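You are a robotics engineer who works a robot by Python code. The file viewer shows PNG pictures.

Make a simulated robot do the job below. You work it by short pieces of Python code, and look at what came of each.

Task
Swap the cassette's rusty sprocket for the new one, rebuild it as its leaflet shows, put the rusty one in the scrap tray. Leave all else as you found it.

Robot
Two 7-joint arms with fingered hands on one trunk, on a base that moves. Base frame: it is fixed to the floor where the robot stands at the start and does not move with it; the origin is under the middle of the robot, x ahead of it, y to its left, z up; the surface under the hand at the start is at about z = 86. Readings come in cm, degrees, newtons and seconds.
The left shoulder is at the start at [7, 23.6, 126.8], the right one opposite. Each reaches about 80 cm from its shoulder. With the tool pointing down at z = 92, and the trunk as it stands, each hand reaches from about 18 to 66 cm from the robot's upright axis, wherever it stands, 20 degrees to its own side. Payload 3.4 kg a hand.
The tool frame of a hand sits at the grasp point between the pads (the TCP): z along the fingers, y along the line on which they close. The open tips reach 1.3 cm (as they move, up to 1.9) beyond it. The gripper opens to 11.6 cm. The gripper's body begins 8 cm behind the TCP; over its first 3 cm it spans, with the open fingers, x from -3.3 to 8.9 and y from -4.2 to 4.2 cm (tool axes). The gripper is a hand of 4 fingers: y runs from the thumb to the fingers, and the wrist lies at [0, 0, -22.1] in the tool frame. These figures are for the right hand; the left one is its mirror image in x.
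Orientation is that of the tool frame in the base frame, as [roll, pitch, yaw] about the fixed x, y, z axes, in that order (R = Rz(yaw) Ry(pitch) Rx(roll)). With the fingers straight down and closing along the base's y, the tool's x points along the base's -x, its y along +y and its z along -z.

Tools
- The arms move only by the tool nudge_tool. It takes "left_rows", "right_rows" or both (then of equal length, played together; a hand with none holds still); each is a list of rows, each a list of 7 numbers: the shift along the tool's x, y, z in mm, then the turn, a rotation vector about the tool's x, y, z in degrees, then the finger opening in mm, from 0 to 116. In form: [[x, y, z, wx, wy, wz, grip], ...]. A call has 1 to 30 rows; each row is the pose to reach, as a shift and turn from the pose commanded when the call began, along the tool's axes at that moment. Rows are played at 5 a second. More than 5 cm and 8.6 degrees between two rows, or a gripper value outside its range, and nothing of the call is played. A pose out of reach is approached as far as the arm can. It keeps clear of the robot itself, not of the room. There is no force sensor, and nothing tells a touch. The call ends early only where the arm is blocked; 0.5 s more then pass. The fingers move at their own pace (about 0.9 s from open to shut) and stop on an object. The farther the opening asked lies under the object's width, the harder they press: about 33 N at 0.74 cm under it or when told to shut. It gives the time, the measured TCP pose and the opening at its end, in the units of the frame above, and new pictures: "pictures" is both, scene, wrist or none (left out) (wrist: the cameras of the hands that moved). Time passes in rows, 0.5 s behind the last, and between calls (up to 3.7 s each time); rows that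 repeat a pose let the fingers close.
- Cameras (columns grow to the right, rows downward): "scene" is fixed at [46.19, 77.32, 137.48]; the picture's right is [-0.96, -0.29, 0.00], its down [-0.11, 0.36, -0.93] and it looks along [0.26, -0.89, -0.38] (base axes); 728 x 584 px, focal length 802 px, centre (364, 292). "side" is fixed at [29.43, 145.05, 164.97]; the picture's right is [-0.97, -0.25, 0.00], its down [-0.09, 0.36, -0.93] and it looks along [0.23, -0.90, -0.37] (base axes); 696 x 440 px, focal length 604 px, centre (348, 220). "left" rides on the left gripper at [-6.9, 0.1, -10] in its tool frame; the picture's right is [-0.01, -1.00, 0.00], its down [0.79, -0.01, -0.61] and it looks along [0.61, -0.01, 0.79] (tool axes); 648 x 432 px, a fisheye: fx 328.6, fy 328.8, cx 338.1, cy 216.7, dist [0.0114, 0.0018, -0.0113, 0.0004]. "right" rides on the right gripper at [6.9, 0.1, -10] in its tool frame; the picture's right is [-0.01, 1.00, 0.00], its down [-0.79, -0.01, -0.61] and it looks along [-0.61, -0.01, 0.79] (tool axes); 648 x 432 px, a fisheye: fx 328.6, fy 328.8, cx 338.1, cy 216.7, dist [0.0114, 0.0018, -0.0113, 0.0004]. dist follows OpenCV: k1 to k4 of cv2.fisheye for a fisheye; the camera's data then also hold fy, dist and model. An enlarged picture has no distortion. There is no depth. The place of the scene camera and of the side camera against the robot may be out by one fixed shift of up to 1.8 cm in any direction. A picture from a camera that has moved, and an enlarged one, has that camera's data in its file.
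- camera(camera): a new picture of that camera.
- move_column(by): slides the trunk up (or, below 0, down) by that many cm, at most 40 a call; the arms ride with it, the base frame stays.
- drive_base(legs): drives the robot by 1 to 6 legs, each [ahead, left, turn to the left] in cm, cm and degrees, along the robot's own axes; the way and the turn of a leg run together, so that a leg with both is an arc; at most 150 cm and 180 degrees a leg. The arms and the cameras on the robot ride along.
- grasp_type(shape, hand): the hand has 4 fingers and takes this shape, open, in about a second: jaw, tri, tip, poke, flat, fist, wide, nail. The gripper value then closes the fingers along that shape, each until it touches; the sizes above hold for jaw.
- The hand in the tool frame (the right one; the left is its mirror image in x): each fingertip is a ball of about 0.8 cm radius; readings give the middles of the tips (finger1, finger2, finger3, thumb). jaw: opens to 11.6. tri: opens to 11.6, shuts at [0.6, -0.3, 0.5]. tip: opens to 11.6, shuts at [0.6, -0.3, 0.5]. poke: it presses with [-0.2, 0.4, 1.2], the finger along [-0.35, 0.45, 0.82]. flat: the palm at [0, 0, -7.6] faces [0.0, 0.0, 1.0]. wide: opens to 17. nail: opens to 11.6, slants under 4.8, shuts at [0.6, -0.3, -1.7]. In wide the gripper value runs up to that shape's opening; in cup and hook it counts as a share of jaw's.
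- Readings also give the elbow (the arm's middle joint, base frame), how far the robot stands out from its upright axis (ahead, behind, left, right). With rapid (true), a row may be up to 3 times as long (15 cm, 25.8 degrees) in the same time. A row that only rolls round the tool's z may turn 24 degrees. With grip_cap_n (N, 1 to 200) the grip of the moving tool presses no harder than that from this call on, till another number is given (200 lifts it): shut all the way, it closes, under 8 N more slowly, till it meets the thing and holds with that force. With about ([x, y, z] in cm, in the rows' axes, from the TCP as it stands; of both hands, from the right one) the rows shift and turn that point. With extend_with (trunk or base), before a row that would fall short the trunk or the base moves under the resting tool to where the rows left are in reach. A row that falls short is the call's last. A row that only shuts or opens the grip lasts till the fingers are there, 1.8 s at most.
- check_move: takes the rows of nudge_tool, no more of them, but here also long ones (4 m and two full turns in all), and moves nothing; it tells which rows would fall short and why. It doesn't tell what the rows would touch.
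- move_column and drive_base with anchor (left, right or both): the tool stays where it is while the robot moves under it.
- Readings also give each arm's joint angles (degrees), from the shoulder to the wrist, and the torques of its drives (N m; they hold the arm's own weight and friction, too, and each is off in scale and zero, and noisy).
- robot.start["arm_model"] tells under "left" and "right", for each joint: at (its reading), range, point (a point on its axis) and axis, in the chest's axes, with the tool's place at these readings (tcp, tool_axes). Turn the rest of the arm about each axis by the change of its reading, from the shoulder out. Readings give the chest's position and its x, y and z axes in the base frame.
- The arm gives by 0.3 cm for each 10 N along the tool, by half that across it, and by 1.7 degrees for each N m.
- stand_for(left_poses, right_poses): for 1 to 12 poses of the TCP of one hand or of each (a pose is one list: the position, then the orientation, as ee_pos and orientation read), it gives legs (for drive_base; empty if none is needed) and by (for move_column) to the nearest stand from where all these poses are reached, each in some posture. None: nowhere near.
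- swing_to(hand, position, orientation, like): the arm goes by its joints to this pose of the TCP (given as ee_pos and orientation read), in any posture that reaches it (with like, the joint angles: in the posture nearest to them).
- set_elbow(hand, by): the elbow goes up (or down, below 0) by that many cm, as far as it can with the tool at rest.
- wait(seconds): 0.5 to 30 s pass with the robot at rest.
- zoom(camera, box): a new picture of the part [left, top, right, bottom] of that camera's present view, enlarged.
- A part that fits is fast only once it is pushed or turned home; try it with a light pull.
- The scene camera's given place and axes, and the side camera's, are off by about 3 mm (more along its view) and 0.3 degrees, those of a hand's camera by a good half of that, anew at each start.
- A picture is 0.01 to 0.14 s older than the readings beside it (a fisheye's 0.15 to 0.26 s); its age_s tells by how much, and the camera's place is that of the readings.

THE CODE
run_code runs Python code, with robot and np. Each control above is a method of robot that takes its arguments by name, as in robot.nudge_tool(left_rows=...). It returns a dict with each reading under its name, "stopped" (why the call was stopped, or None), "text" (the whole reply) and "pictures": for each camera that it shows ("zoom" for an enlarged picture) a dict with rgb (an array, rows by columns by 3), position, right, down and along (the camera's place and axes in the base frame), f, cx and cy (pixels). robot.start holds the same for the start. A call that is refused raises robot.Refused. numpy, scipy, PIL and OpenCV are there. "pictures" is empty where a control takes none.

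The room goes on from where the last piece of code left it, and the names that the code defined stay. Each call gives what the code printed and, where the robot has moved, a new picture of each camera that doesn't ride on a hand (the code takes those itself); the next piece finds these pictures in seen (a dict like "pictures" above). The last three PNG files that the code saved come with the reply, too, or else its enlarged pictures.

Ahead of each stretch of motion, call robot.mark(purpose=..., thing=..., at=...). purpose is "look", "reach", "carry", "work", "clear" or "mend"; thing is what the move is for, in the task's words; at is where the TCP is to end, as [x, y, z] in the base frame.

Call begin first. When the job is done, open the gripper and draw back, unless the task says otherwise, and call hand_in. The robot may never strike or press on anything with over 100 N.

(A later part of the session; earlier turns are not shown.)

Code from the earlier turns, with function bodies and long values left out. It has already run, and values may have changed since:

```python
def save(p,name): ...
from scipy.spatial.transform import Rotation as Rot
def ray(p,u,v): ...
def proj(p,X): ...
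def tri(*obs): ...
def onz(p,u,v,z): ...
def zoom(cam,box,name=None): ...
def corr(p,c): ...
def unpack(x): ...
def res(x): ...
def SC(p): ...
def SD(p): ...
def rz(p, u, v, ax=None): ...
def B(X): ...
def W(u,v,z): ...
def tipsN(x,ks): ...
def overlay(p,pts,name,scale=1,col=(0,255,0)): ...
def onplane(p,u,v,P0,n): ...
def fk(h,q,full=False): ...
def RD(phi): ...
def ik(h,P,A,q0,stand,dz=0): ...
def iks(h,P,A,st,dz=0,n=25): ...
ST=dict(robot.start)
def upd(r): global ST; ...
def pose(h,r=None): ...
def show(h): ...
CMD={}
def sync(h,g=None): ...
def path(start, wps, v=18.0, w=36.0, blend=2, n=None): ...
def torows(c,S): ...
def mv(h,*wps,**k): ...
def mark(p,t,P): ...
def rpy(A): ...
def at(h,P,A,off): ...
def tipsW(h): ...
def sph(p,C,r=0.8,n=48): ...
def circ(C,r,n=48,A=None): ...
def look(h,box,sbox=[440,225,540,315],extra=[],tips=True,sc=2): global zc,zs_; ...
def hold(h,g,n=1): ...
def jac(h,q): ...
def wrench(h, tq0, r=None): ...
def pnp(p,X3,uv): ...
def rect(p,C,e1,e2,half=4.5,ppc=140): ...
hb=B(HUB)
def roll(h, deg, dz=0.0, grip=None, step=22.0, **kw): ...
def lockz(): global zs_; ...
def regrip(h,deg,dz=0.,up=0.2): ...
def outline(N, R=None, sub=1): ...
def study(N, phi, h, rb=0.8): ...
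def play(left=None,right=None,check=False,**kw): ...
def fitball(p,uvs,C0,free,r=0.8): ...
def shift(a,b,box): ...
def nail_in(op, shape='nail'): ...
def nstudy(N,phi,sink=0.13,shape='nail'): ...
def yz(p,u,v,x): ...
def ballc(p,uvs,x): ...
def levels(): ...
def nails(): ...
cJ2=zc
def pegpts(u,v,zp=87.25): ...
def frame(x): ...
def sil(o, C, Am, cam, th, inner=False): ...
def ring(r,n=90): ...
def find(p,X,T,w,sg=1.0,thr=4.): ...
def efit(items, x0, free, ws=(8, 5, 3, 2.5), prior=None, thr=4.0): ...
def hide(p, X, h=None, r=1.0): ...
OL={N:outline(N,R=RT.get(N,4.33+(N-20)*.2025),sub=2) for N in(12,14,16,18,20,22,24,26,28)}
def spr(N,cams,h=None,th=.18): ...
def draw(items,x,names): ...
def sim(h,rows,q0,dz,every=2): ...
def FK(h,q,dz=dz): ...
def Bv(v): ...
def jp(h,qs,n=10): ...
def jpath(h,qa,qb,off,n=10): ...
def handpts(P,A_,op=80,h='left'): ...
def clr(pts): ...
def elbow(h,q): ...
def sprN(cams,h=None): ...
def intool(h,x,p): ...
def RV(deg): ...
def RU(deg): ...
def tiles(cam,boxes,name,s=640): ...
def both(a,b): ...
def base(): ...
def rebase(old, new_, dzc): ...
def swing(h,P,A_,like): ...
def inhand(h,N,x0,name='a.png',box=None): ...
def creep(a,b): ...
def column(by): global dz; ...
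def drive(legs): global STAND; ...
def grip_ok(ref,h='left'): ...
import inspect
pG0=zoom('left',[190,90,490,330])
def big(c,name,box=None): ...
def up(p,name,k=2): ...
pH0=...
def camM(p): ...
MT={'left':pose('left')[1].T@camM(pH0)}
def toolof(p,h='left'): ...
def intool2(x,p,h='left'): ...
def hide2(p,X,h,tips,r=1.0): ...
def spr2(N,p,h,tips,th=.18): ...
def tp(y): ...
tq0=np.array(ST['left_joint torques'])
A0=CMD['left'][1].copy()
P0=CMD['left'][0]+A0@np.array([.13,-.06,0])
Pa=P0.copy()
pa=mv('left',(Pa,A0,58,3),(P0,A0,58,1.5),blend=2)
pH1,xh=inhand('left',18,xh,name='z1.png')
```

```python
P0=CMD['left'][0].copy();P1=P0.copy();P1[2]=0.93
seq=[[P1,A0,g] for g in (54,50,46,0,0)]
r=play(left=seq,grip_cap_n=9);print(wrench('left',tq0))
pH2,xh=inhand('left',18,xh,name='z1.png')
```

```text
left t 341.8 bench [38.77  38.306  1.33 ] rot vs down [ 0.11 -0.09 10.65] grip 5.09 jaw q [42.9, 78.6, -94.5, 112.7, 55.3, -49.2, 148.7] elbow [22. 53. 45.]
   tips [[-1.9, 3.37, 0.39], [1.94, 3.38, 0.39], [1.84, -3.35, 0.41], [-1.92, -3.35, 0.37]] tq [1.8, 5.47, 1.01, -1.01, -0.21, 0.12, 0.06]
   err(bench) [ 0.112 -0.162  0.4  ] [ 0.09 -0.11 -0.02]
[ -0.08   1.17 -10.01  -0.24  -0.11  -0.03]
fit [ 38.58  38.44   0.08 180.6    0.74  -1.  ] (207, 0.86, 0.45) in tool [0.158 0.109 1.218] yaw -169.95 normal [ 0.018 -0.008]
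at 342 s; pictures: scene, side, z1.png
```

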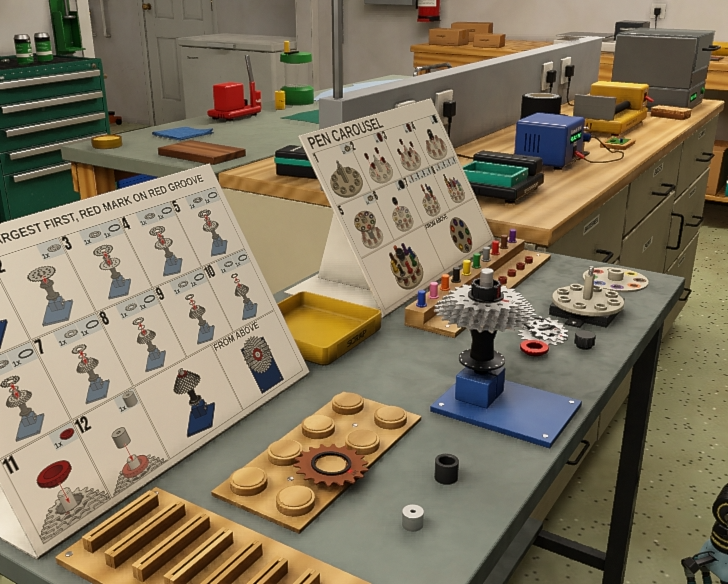

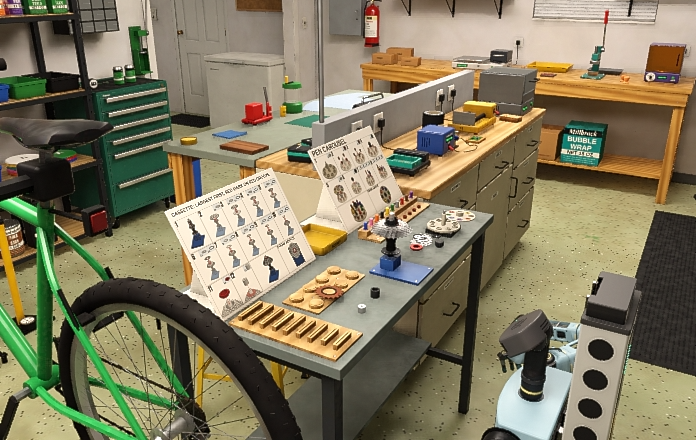

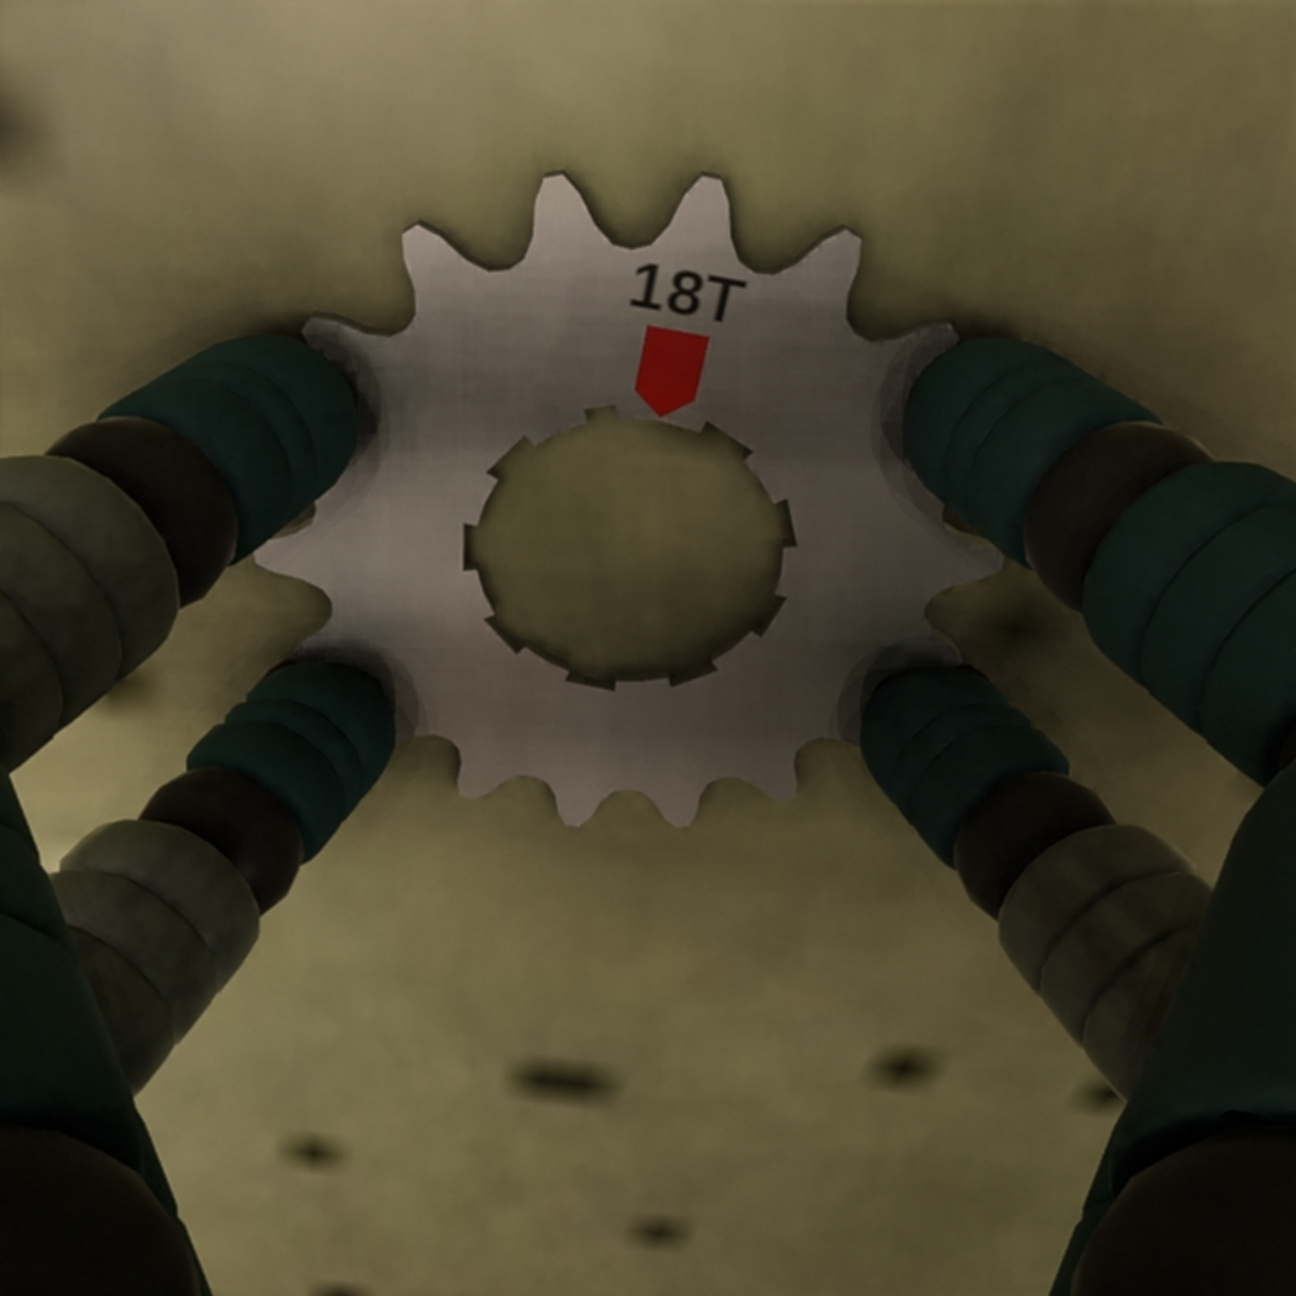

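```python
def tilt(A,th): return A@Rot.from_euler('y',-th,degrees=True).as_matrix()   # th>0: the tool's +x side goes down
def at(z,th,P=None):
    P=(P0 if P is None else P).copy();P[2]=z;return [P,tilt(A0,th),0]
seq=[at(1.2,0),at(1.6,1),at(2.0,4),at(2.3,8),at(2.4,11),at(2.35,12),at(2.15,12),at(1.95,12),at(1.75,12),at(1.6,12),at(1.5,12)]
c=play(left=seq,check=True);print(c)
if c.startswith('every'):
    mark('mend','new sprocket',seq[-1][0])
    r=play(left=seq);print(wrench('left',tq0))
    Pq,Aq=pose('left');Cq=B(Pq+Aq@np.array([.12,.1,1.25]))
    pH3,xh3=inhand('left',18,[Cq[0],Cq[1],Cq[2],180.6,1.6,-9],name='z1.png')
```

```text
every row is in reach
left fingertips at the last pose, as now bent (base frame): [[49.9, 29.9, 1.4], [46.2, 30.2, 0.7], [45.6, 23.6, 0.7], [49.3, 23.2, 1.4]]
left t 344.6 bench [38.612 38.5    1.67 ] rot vs down [  1.18 -11.66  10.52] grip 2.02 jaw q [37.7, 82.2, -95.5, 119.3, 30.9, -43.7, 167.2] elbow [21. 54. 46.]
   tips [[-1.88, 0.78, 0.01], [1.89, 0.83, -0.07], [1.99, -0.68, -0.04], [-1.94, -1.19, 0.17]] tq [2.61, 6.88, 2.45, 0.61, -0.19, -0.02, -0.05]
   err(bench) [-0.046  0.033  0.17 ] [ 0.12  0.29 -0.1 ]
[-2.86  1.4   1.9  -0.25 -0.25 -0.21]
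fit [ 38.84  38.66   0.71 180.15   3.4  -12.18] (27, 0.74, 0.43) in tool [-0.001  0.264  0.807] yaw -169.84 normal [ 0.015 -0.018]
at 345 s; pictures: scene, side, z1.png
```

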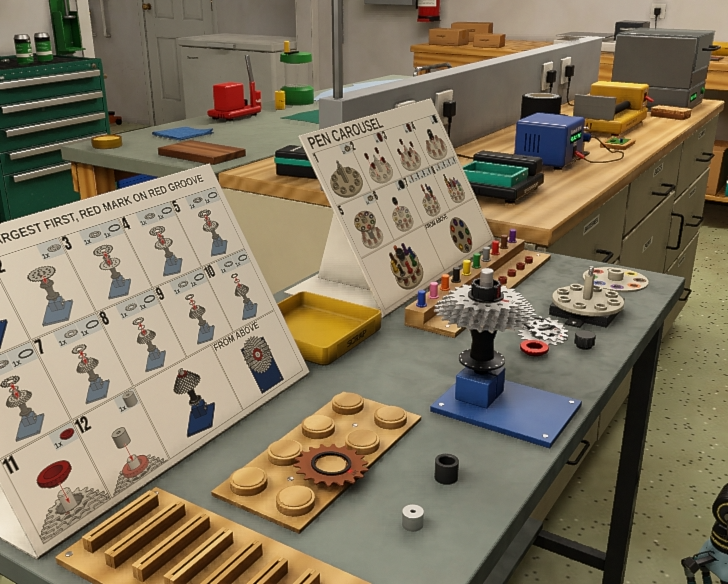

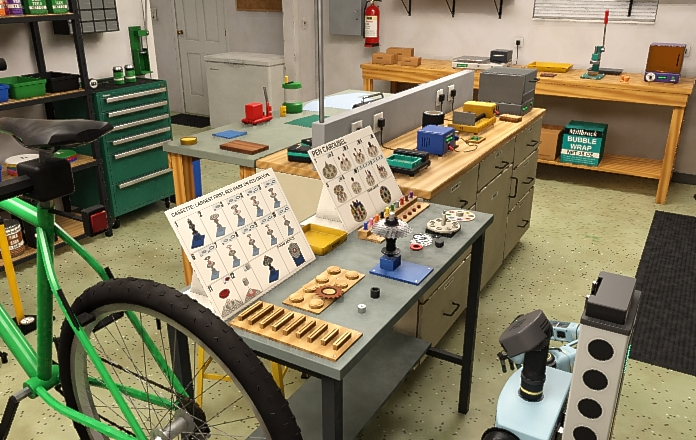

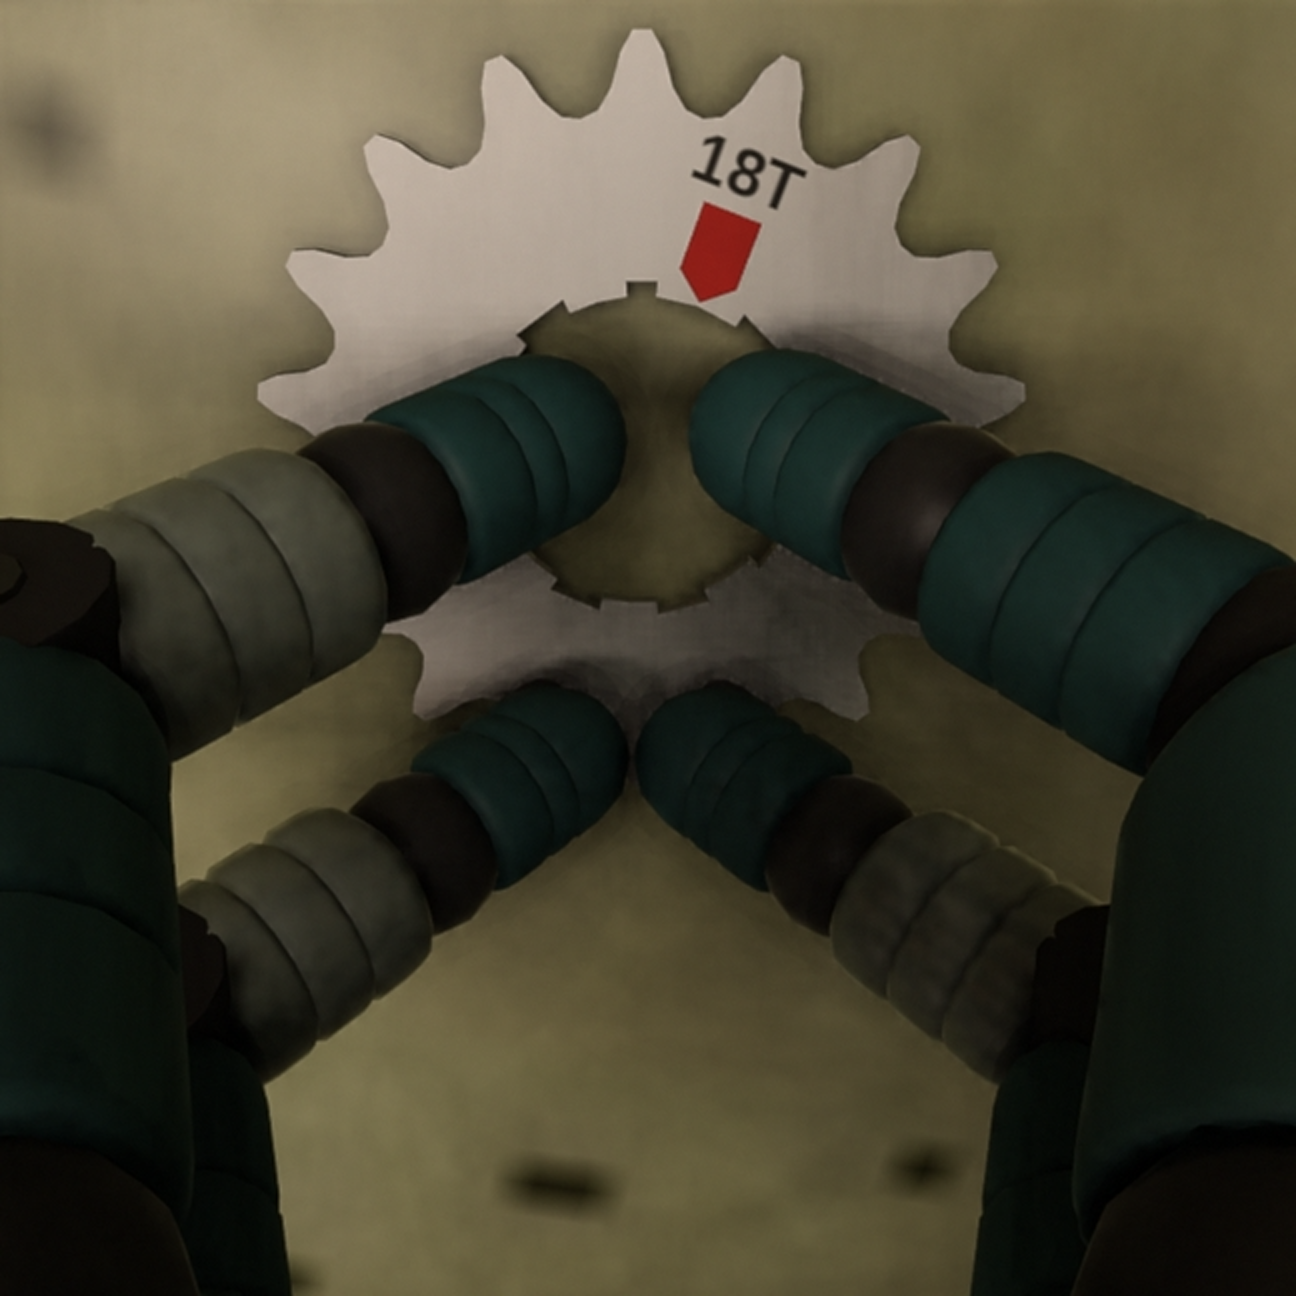

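```python
p=zoom('left',[190,70,490,310])
x0=[39.6,38.5,0.05,171,0,0]
c0=B(onz(pH3,643/2,455/2,0.05));print(c0)
xs,q=efit(spr(18,[p],'left'),[c0[0],c0[1],0.05,170,0,0],[0,1,3],ws=(25,14,8,5,3));print(xs,q)
xs,q=efit(spr(18,[p],'left'),xs,[0,1,2,3],ws=(8,5,3));print(xs,q)
draw(spr(18,[p],'left'),xs,['z1.png'])
print(intool2(xs,p)[0])
```

```text
[39.944 38.613  0.05 ]
[ 39.847  38.561   0.05  171.176   0.      0.   ] (200, 0.73, 0.67)
[ 39.846  38.559   0.007 171.192   0.      0.   ] (200, 0.74, 0.68)
[-0.86  -0.031  1.806]
at 347 s; pictures: z1.png
```

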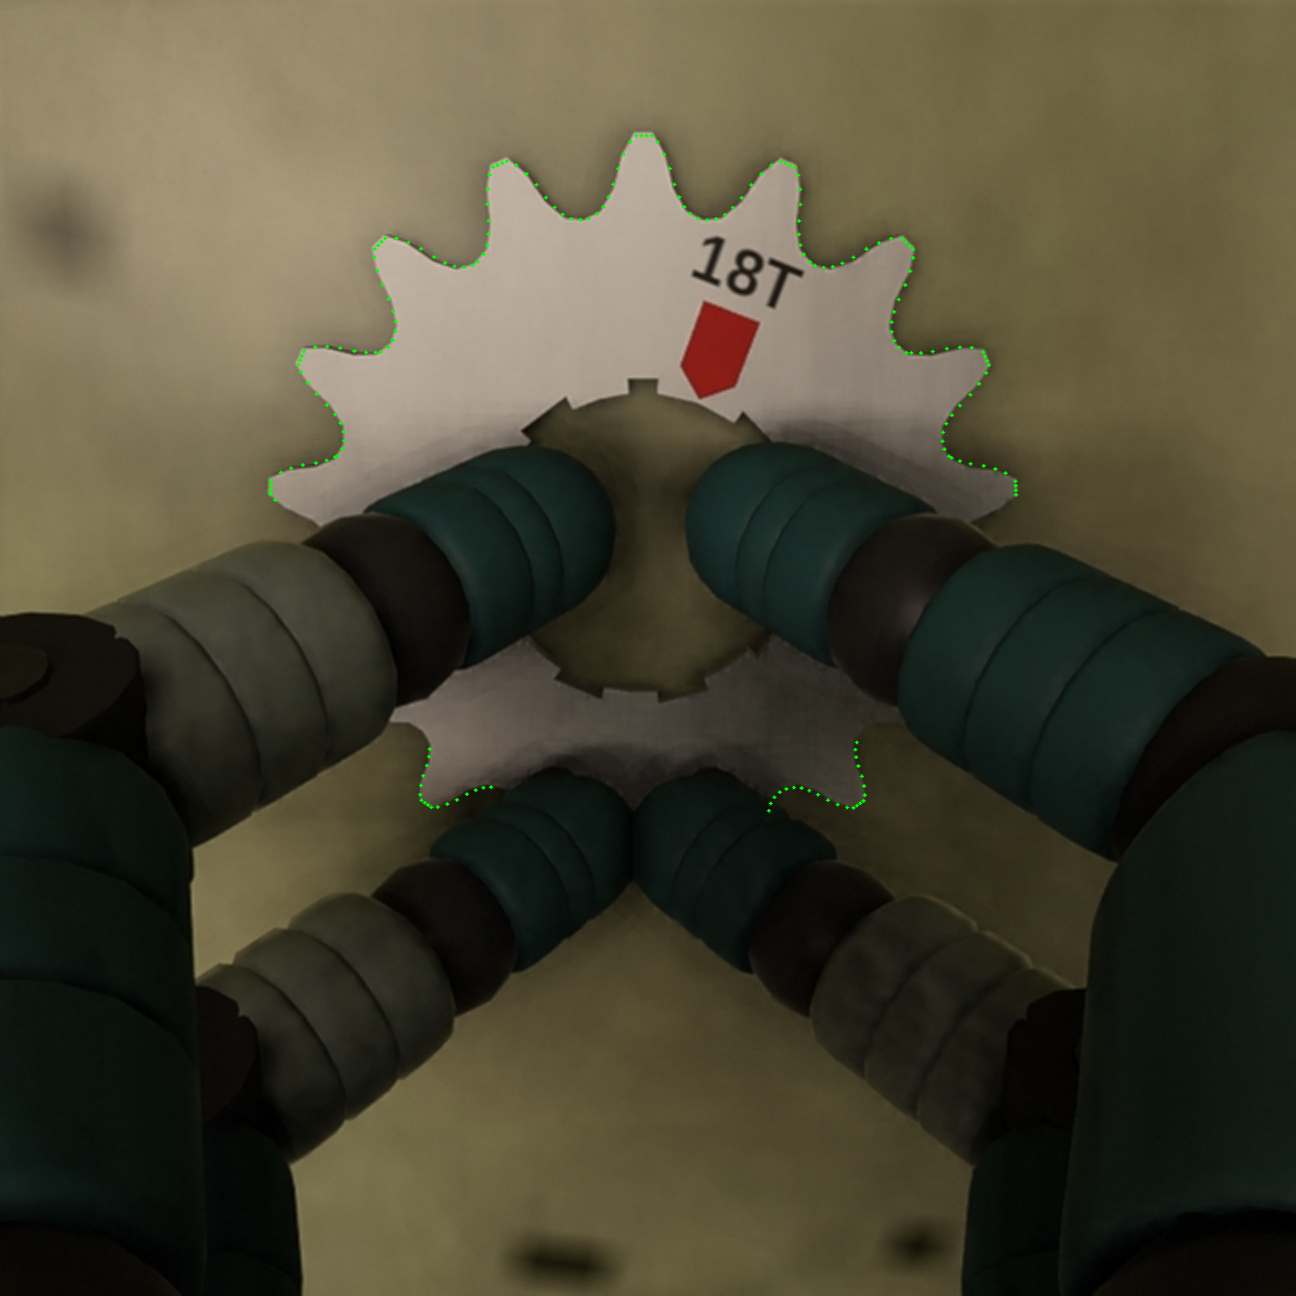

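```python
A0=RD(xs[3]-170)
c=CMD['left'];Pu=c[0].copy();Pu[2]=2.6
pa=mv('left',(Pu,c[1],0,3),(W(xs[0]+.1,xs[1],3.0),A0,40,4),v=6,w=25,blend=2)
mark('mend','new sprocket',W(xs[0]+.1,xs[1],1.2))
r=play(left=pa)
r=upd(robot.grasp_type(shape='nail',hand='left'));CMD['left'][2]=116
pa=mv('left',(W(xs[0]+.1,xs[1],2.4),A0,62,1.0),(W(xs[0]+.1,xs[1],1.3),A0,62,2.5),blend=2)
r=play(left=pa,grip_cap_n=5)
tq0=np.array(ST['left_joint torques'])
pH4,xh=inhand('left',18,xs,name='z1.png')
```

```text
left t 348.7 bench [40.077 38.607  2.82 ] rot vs down [-0.   -0.    1.45] grip 3.91 jaw q [44.2, 79.7, -92.1, 113.6, 58.7, -51.7, 136.9] elbow [22. 53. 45.]
   tips [[-1.89, 2.82, 0.51], [1.9, 2.79, 0.53], [1.87, -2.79, 0.46], [-1.93, -2.77, 0.46]] tq [4.48, 5.67, 3.99, 0.64, -0.12, 0.0, -0.02]
   err(bench) [ 0.132  0.048 -0.18 ] [-0.    0.    0.26]
left t 352.3 bench [40.065 38.5    1.2  ] rot vs down [-0.   -0.    1.45] grip 6.21 nail q [49.9, 77.6, -100.1, 111.2, 58.2, -49.2, 138.2] elbow [23. 53. 44.]
   tips [[-1.92, 3.7, -0.4], [1.92, 3.85, -0.38], [1.76, -3.89, -0.42], [-1.89, -3.88, -0.46]] tq [4.49, 5.17, 3.83, 0.56, -0.12, -0.09, -0.03]
   err(bench) [ 0.12  -0.059 -0.1  ] [-0.    0.    0.26]
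fit [ 39.78  38.68   0.01 171.12   0.06  -1.01] (283, 0.77, 0.5) in tool [0.229 0.083 1.211] yaw -169.67 normal [ 0.018 -0.001]
at 352 s; pictures: scene, side, z1.png
```

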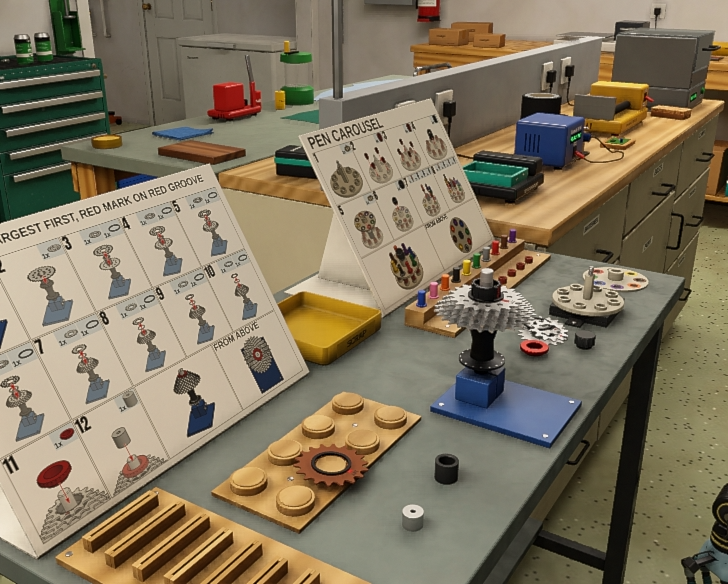

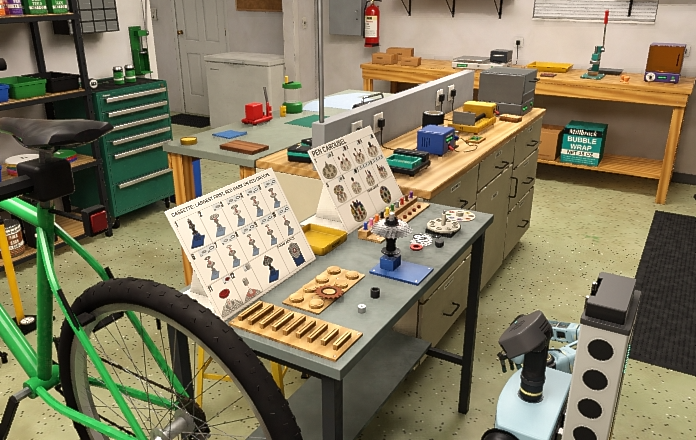

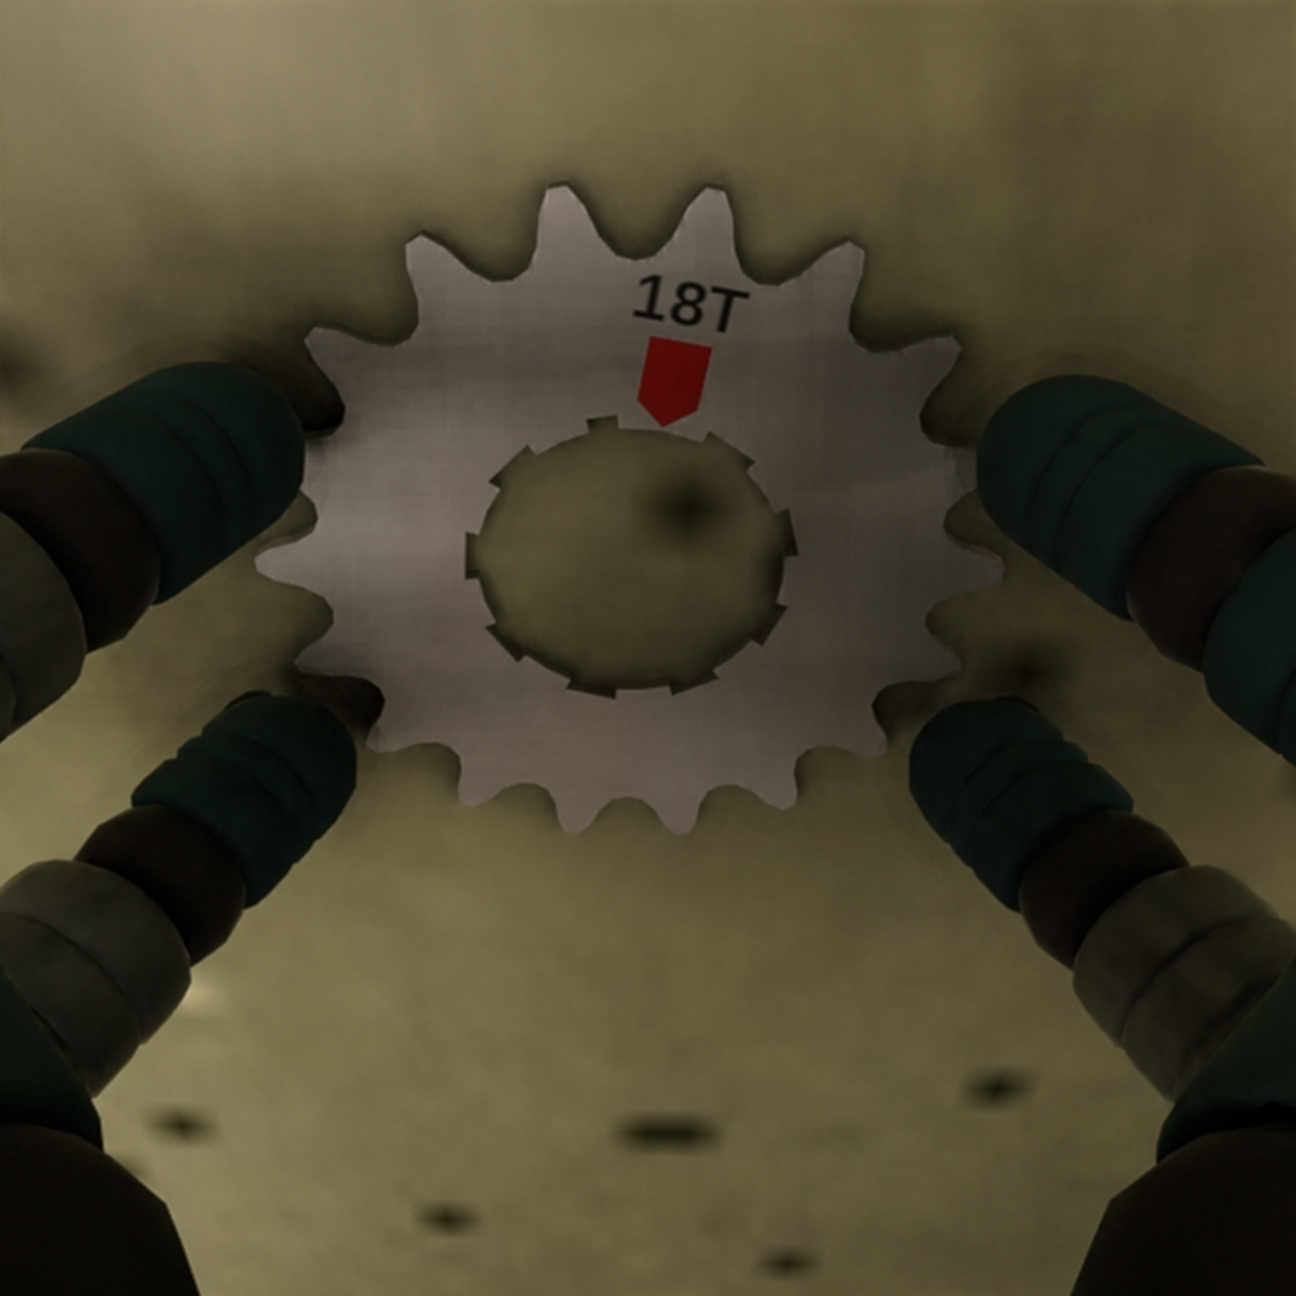

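```python
P0=CMD['left'][0]+A0@np.array([.15,0,0]);P0[2]=0.22
Pa=P0.copy();Pa[2]=0.9
pa=mv('left',(Pa,A0,62,2),(P0,A0,62,1.5),blend=2)
mark('mend','new sprocket',P0)
r=play(left=pa,grip_cap_n=5);print(wrench('left',tq0))
pH5,xh=inhand('left',18,xh,name='z1.png')
```

```text
left t 353.6 bench [39.882 38.563  0.41 ] rot vs down [ 0.1  -0.1   1.55] grip 6.18 nail q [49.0, 76.4, -100.3, 109.9, 57.2, -48.1, 139.0] elbow [24. 53. 44.]
   tips [[-1.91, 3.85, -0.53], [1.97, 3.97, -0.52], [1.96, -3.92, -0.54], [-1.93, -3.84, -0.59]] tq [3.15, 4.27, 2.8, -0.71, -0.37, 0.27, 0.02]
   err(bench) [0.086 0.007 0.19 ] [ 0.07 -0.12  0.36]
[  2.18  -0.04 -10.27  -0.01  -0.03   0.05]
fit [ 39.83  38.64  -0.01 171.06   0.23  -0.51] (288, 0.77, 0.51) in tool [0.105 0.164 0.418] yaw -169.51 normal [ 0.007 -0.002]
at 354 s; pictures: scene, side, z1.png
```

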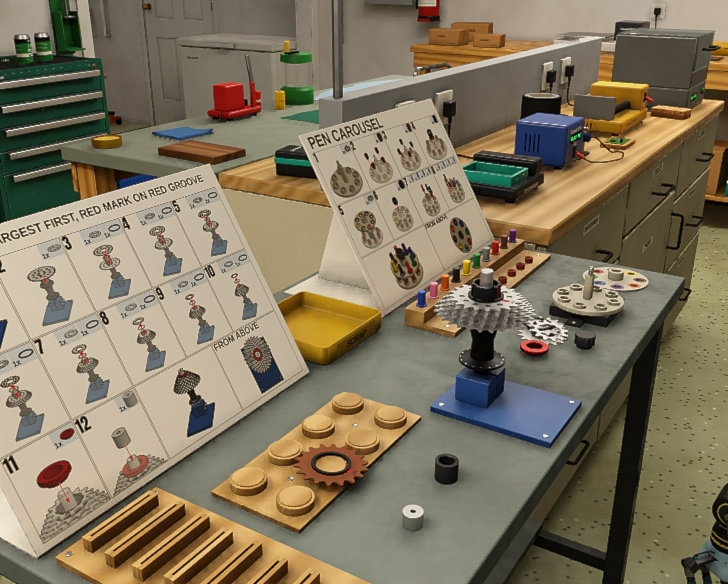

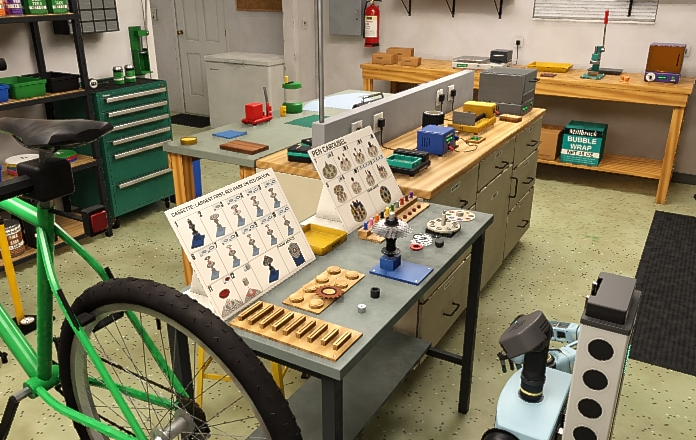

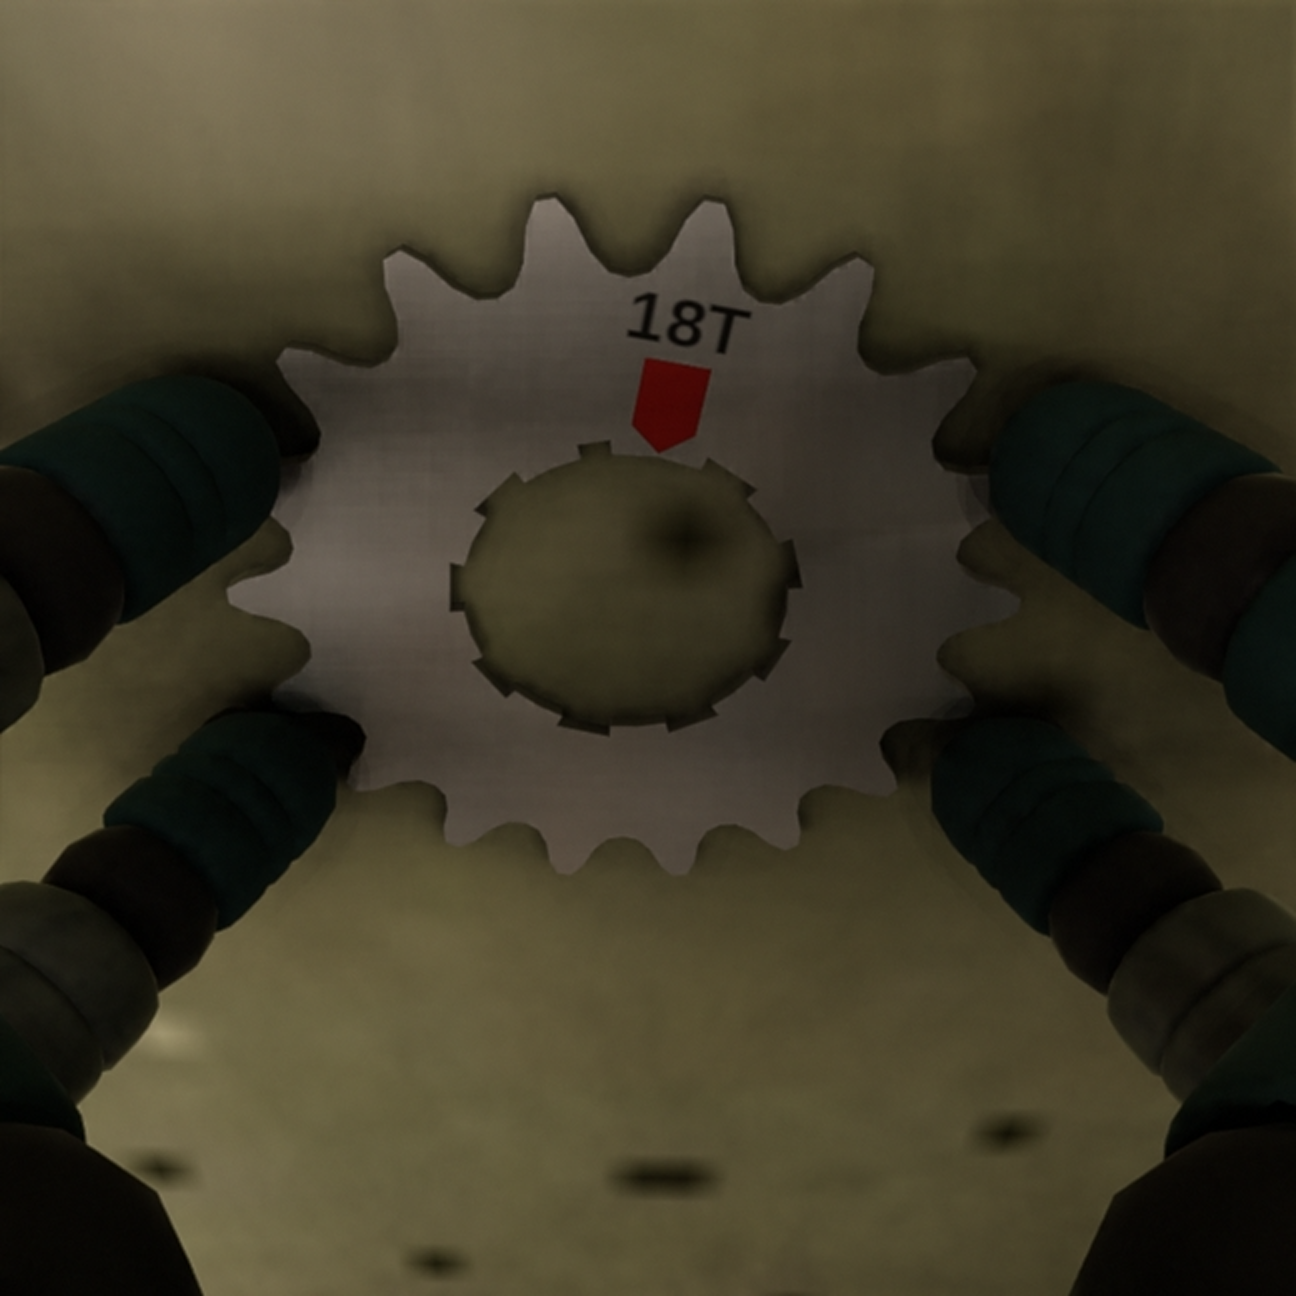

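```python
def atz(z,g): 
    P=P0.copy();P[2]=z;return [P,A0,g]
r=play(left=[atz(0.08,57),atz(-0.05,57)],grip_cap_n=7);print(wrench('left',tq0))
pH6,xh=inhand('left',18,xh,name='z1.png')
```

```text
left t 354.6 bench [39.897 38.619  0.29 ] rot vs down [ 0.1  -0.1   1.55] grip 5.98 nail q [48.8, 76.3, -100.3, 109.5, 57.3, -47.9, 138.8] elbow [24. 53. 44.]
   tips [[-1.97, 3.51, -0.58], [1.86, 3.46, -0.65], [1.87, -3.45, -0.64], [-1.9, -3.47, -0.62]] tq [2.17, 3.22, 1.72, 0.14, 0.05, 0.38, 0.01]
   err(bench) [0.102 0.064 0.34 ] [ 0.07 -0.12  0.36]
[  0.72  -2.03 -12.09  -0.02  -0.02   0.04]
fit [ 39.71  38.53   0.04 171.13   0.35  -1.27] (218, 0.8, 0.47) in tool [0.123 0.048 0.211] yaw -169.58 normal [ 0.021 -0.004]
at 355 s; pictures: scene, side, z1.png
```

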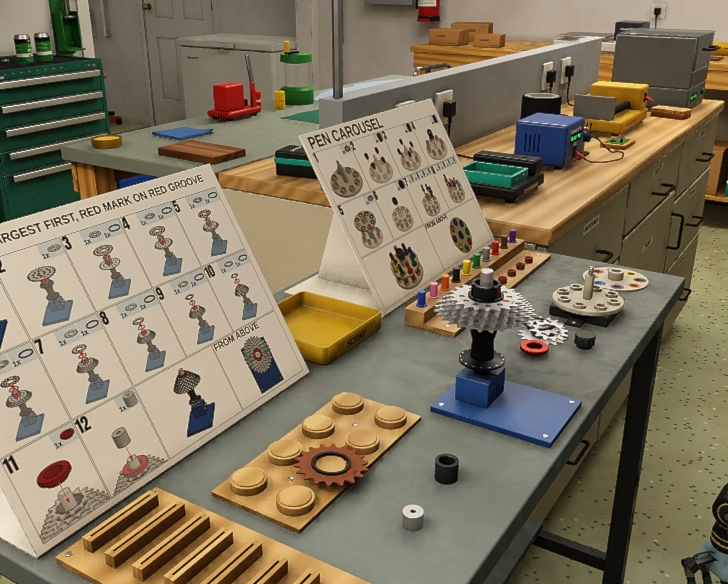

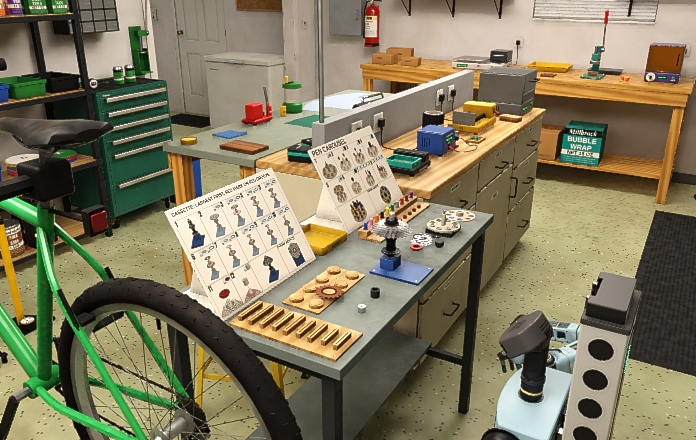

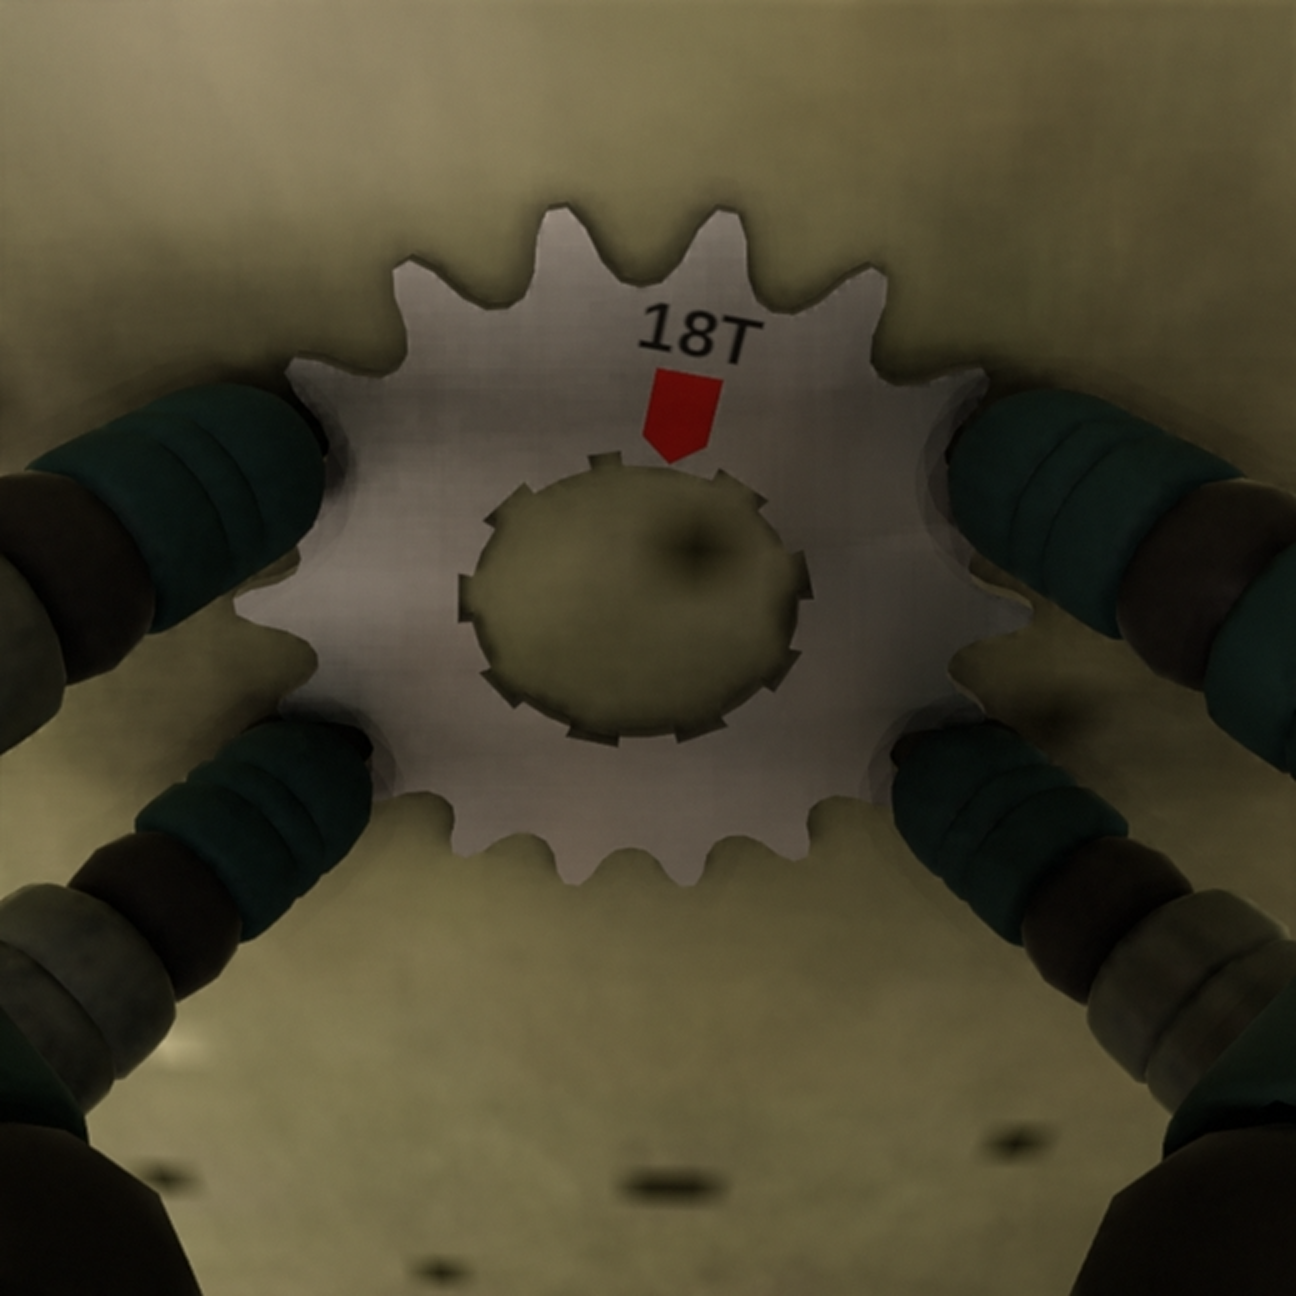

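```python
def spr3(N,p,h,tips):
    def it(x):
        C,Am=frame(x);X,T=sil(OL[N],C,Am,p,0.);X2,_=sil(OL[N],C,Am,p,1.)
        top=np.linalg.norm(X-X2,axis=1)<.5
        return [(p,X,T,hide2(p,X,h,tips)&top)]
    return it
def fit3(N,p,x0,tips=None,h='left',free=(0,1,2,3),name=None,ws=(8,5,3,2.5)):
    tips=ST[h+'_fingertips'] if tips is None else tips
    it=spr3(N,p,h,tips);x,q=efit(it,x0,free,ws=ws,prior=[.5,.5,.5,3,2,2]);c,Am=intool2(x,p,h)
    print(x.round(2),q,'tool',c.round(3),'yaw %.2f'%np.degrees(np.arctan2(Am[1,0],Am[0,0])),Am[:2,2].round(3),'top below ball %.2f'%(c[2]-np.mean(np.array(tips)[:,2])))
    if name: draw(it,x,[name])
    return x
def tp(y,z=.42): return [[sx*1.88,sy*y,z] for sx in(1,-1) for sy in (1,-1)]
for nm,pp,x0,t in [('hook',cJ2,[57.82,4.98,101.94,.39,0,0],tp(3.18)),('held',pG0,[33.38,150.01,4.51,177.75,0,0],tp(3.36,.405)),('stand jaw',pH1,[38.53,38.48,.03,180.7,0,0],tp(3.73,.47)),('shut jaw',pH2,[38.58,38.44,.08,180.6,0,0],tp(3.36,.39)),('hover',pH4,[39.78,38.68,0,171.1,0,0],tp(3.85,-.42)),('stand nail',pH5,[39.83,38.64,0,171.1,0,0],tp(3.9,-.545)),('57',pH6,[39.71,38.53,0,171.1,0,0],tp(3.47,-.62))]:
    print(nm,end=' ');fit3(18,pp,x0,t)
```

```text
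hook [ 57.82   5.01 101.93   0.39   0.     0.  ] (114, 0.96, 0.26) tool [0.189 0.049 1.097] yaw -90.34 [-0.002  0.003] top below ball 0.68
held [ 33.39 150.01   4.52 177.79   0.     0.  ] (64, 0.97, 0.26) tool [ 0.042 -0.001  1.332] yaw -170.00 [0.004 0.003] top below ball 0.93
stand jaw [ 38.58  38.5    0.05 180.73   0.     0.  ] (137, 0.98, 0.25) tool [0.07  0.113 1.303] yaw -170.00 [0.003 0.004] top below ball 0.83
shut jaw [ 38.59  38.45   0.03 180.62   0.     0.  ] (115, 1.0, 0.25) tool [0.112 0.101 1.288] yaw -169.94 [0.001 0.003] top below ball 0.90
hover [ 39.83  38.69   0.02 171.15   0.     0.  ] (180, 0.97, 0.25) tool [0.161 0.084 1.211] yaw -169.69 [0.001 0.   ] top below ball 1.63
stand nail [ 39.89  38.65   0.02 171.11   0.     0.  ] (166, 0.99, 0.25) tool [0.03  0.139 0.396] yaw -169.67 [-0.     0.003] top below ball 0.94
57 [ 39.73  38.53  -0.02 171.12   0.     0.  ] (118, 0.99, 0.25) tool [0.087 0.043 0.276] yaw -169.60 [-0.     0.002] top below ball 0.90
at 355 s; pictures: none, as the robot has not moved
```

```python
r=play(left=[atz(-0.05,0),atz(-0.05,0),atz(-0.05,0)],grip_cap_n=6);print(wrench('left',tq0))
pH7=zoom('left',[190,90,490,330]);xh=fit3(18,pH7,[39.73,38.53,0,171.1,0,0],name='z1.png')
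```

```text
left t 355.4 bench [39.9  38.61  0.28] rot vs down [ 0.1  -0.1   1.55] grip 5.97 nail q [48.8, 76.3, -100.3, 109.5, 57.2, -47.9, 138.9] elbow [24. 53. 44.]
   tips [[-1.97, 3.51, -0.58], [1.86, 3.46, -0.65], [1.87, -3.45, -0.64], [-1.9, -3.47, -0.62]] tq [2.16, 4.38, 1.35, 0.16, 0.12, 0.32, -0.02]
   err(bench) [0.104 0.054 0.33 ] [ 0.07 -0.12  0.36]
[ -0.65  -0.81 -10.18  -0.24  -0.16   0.02]
[ 39.73  38.55  -0.02 171.11   0.     0.  ] (118, 0.97, 0.25) tool [0.088 0.068 0.272] yaw -169.60 [-0.001  0.002] top below ball 0.89
at 355 s; pictures: scene, side, z1.png
```

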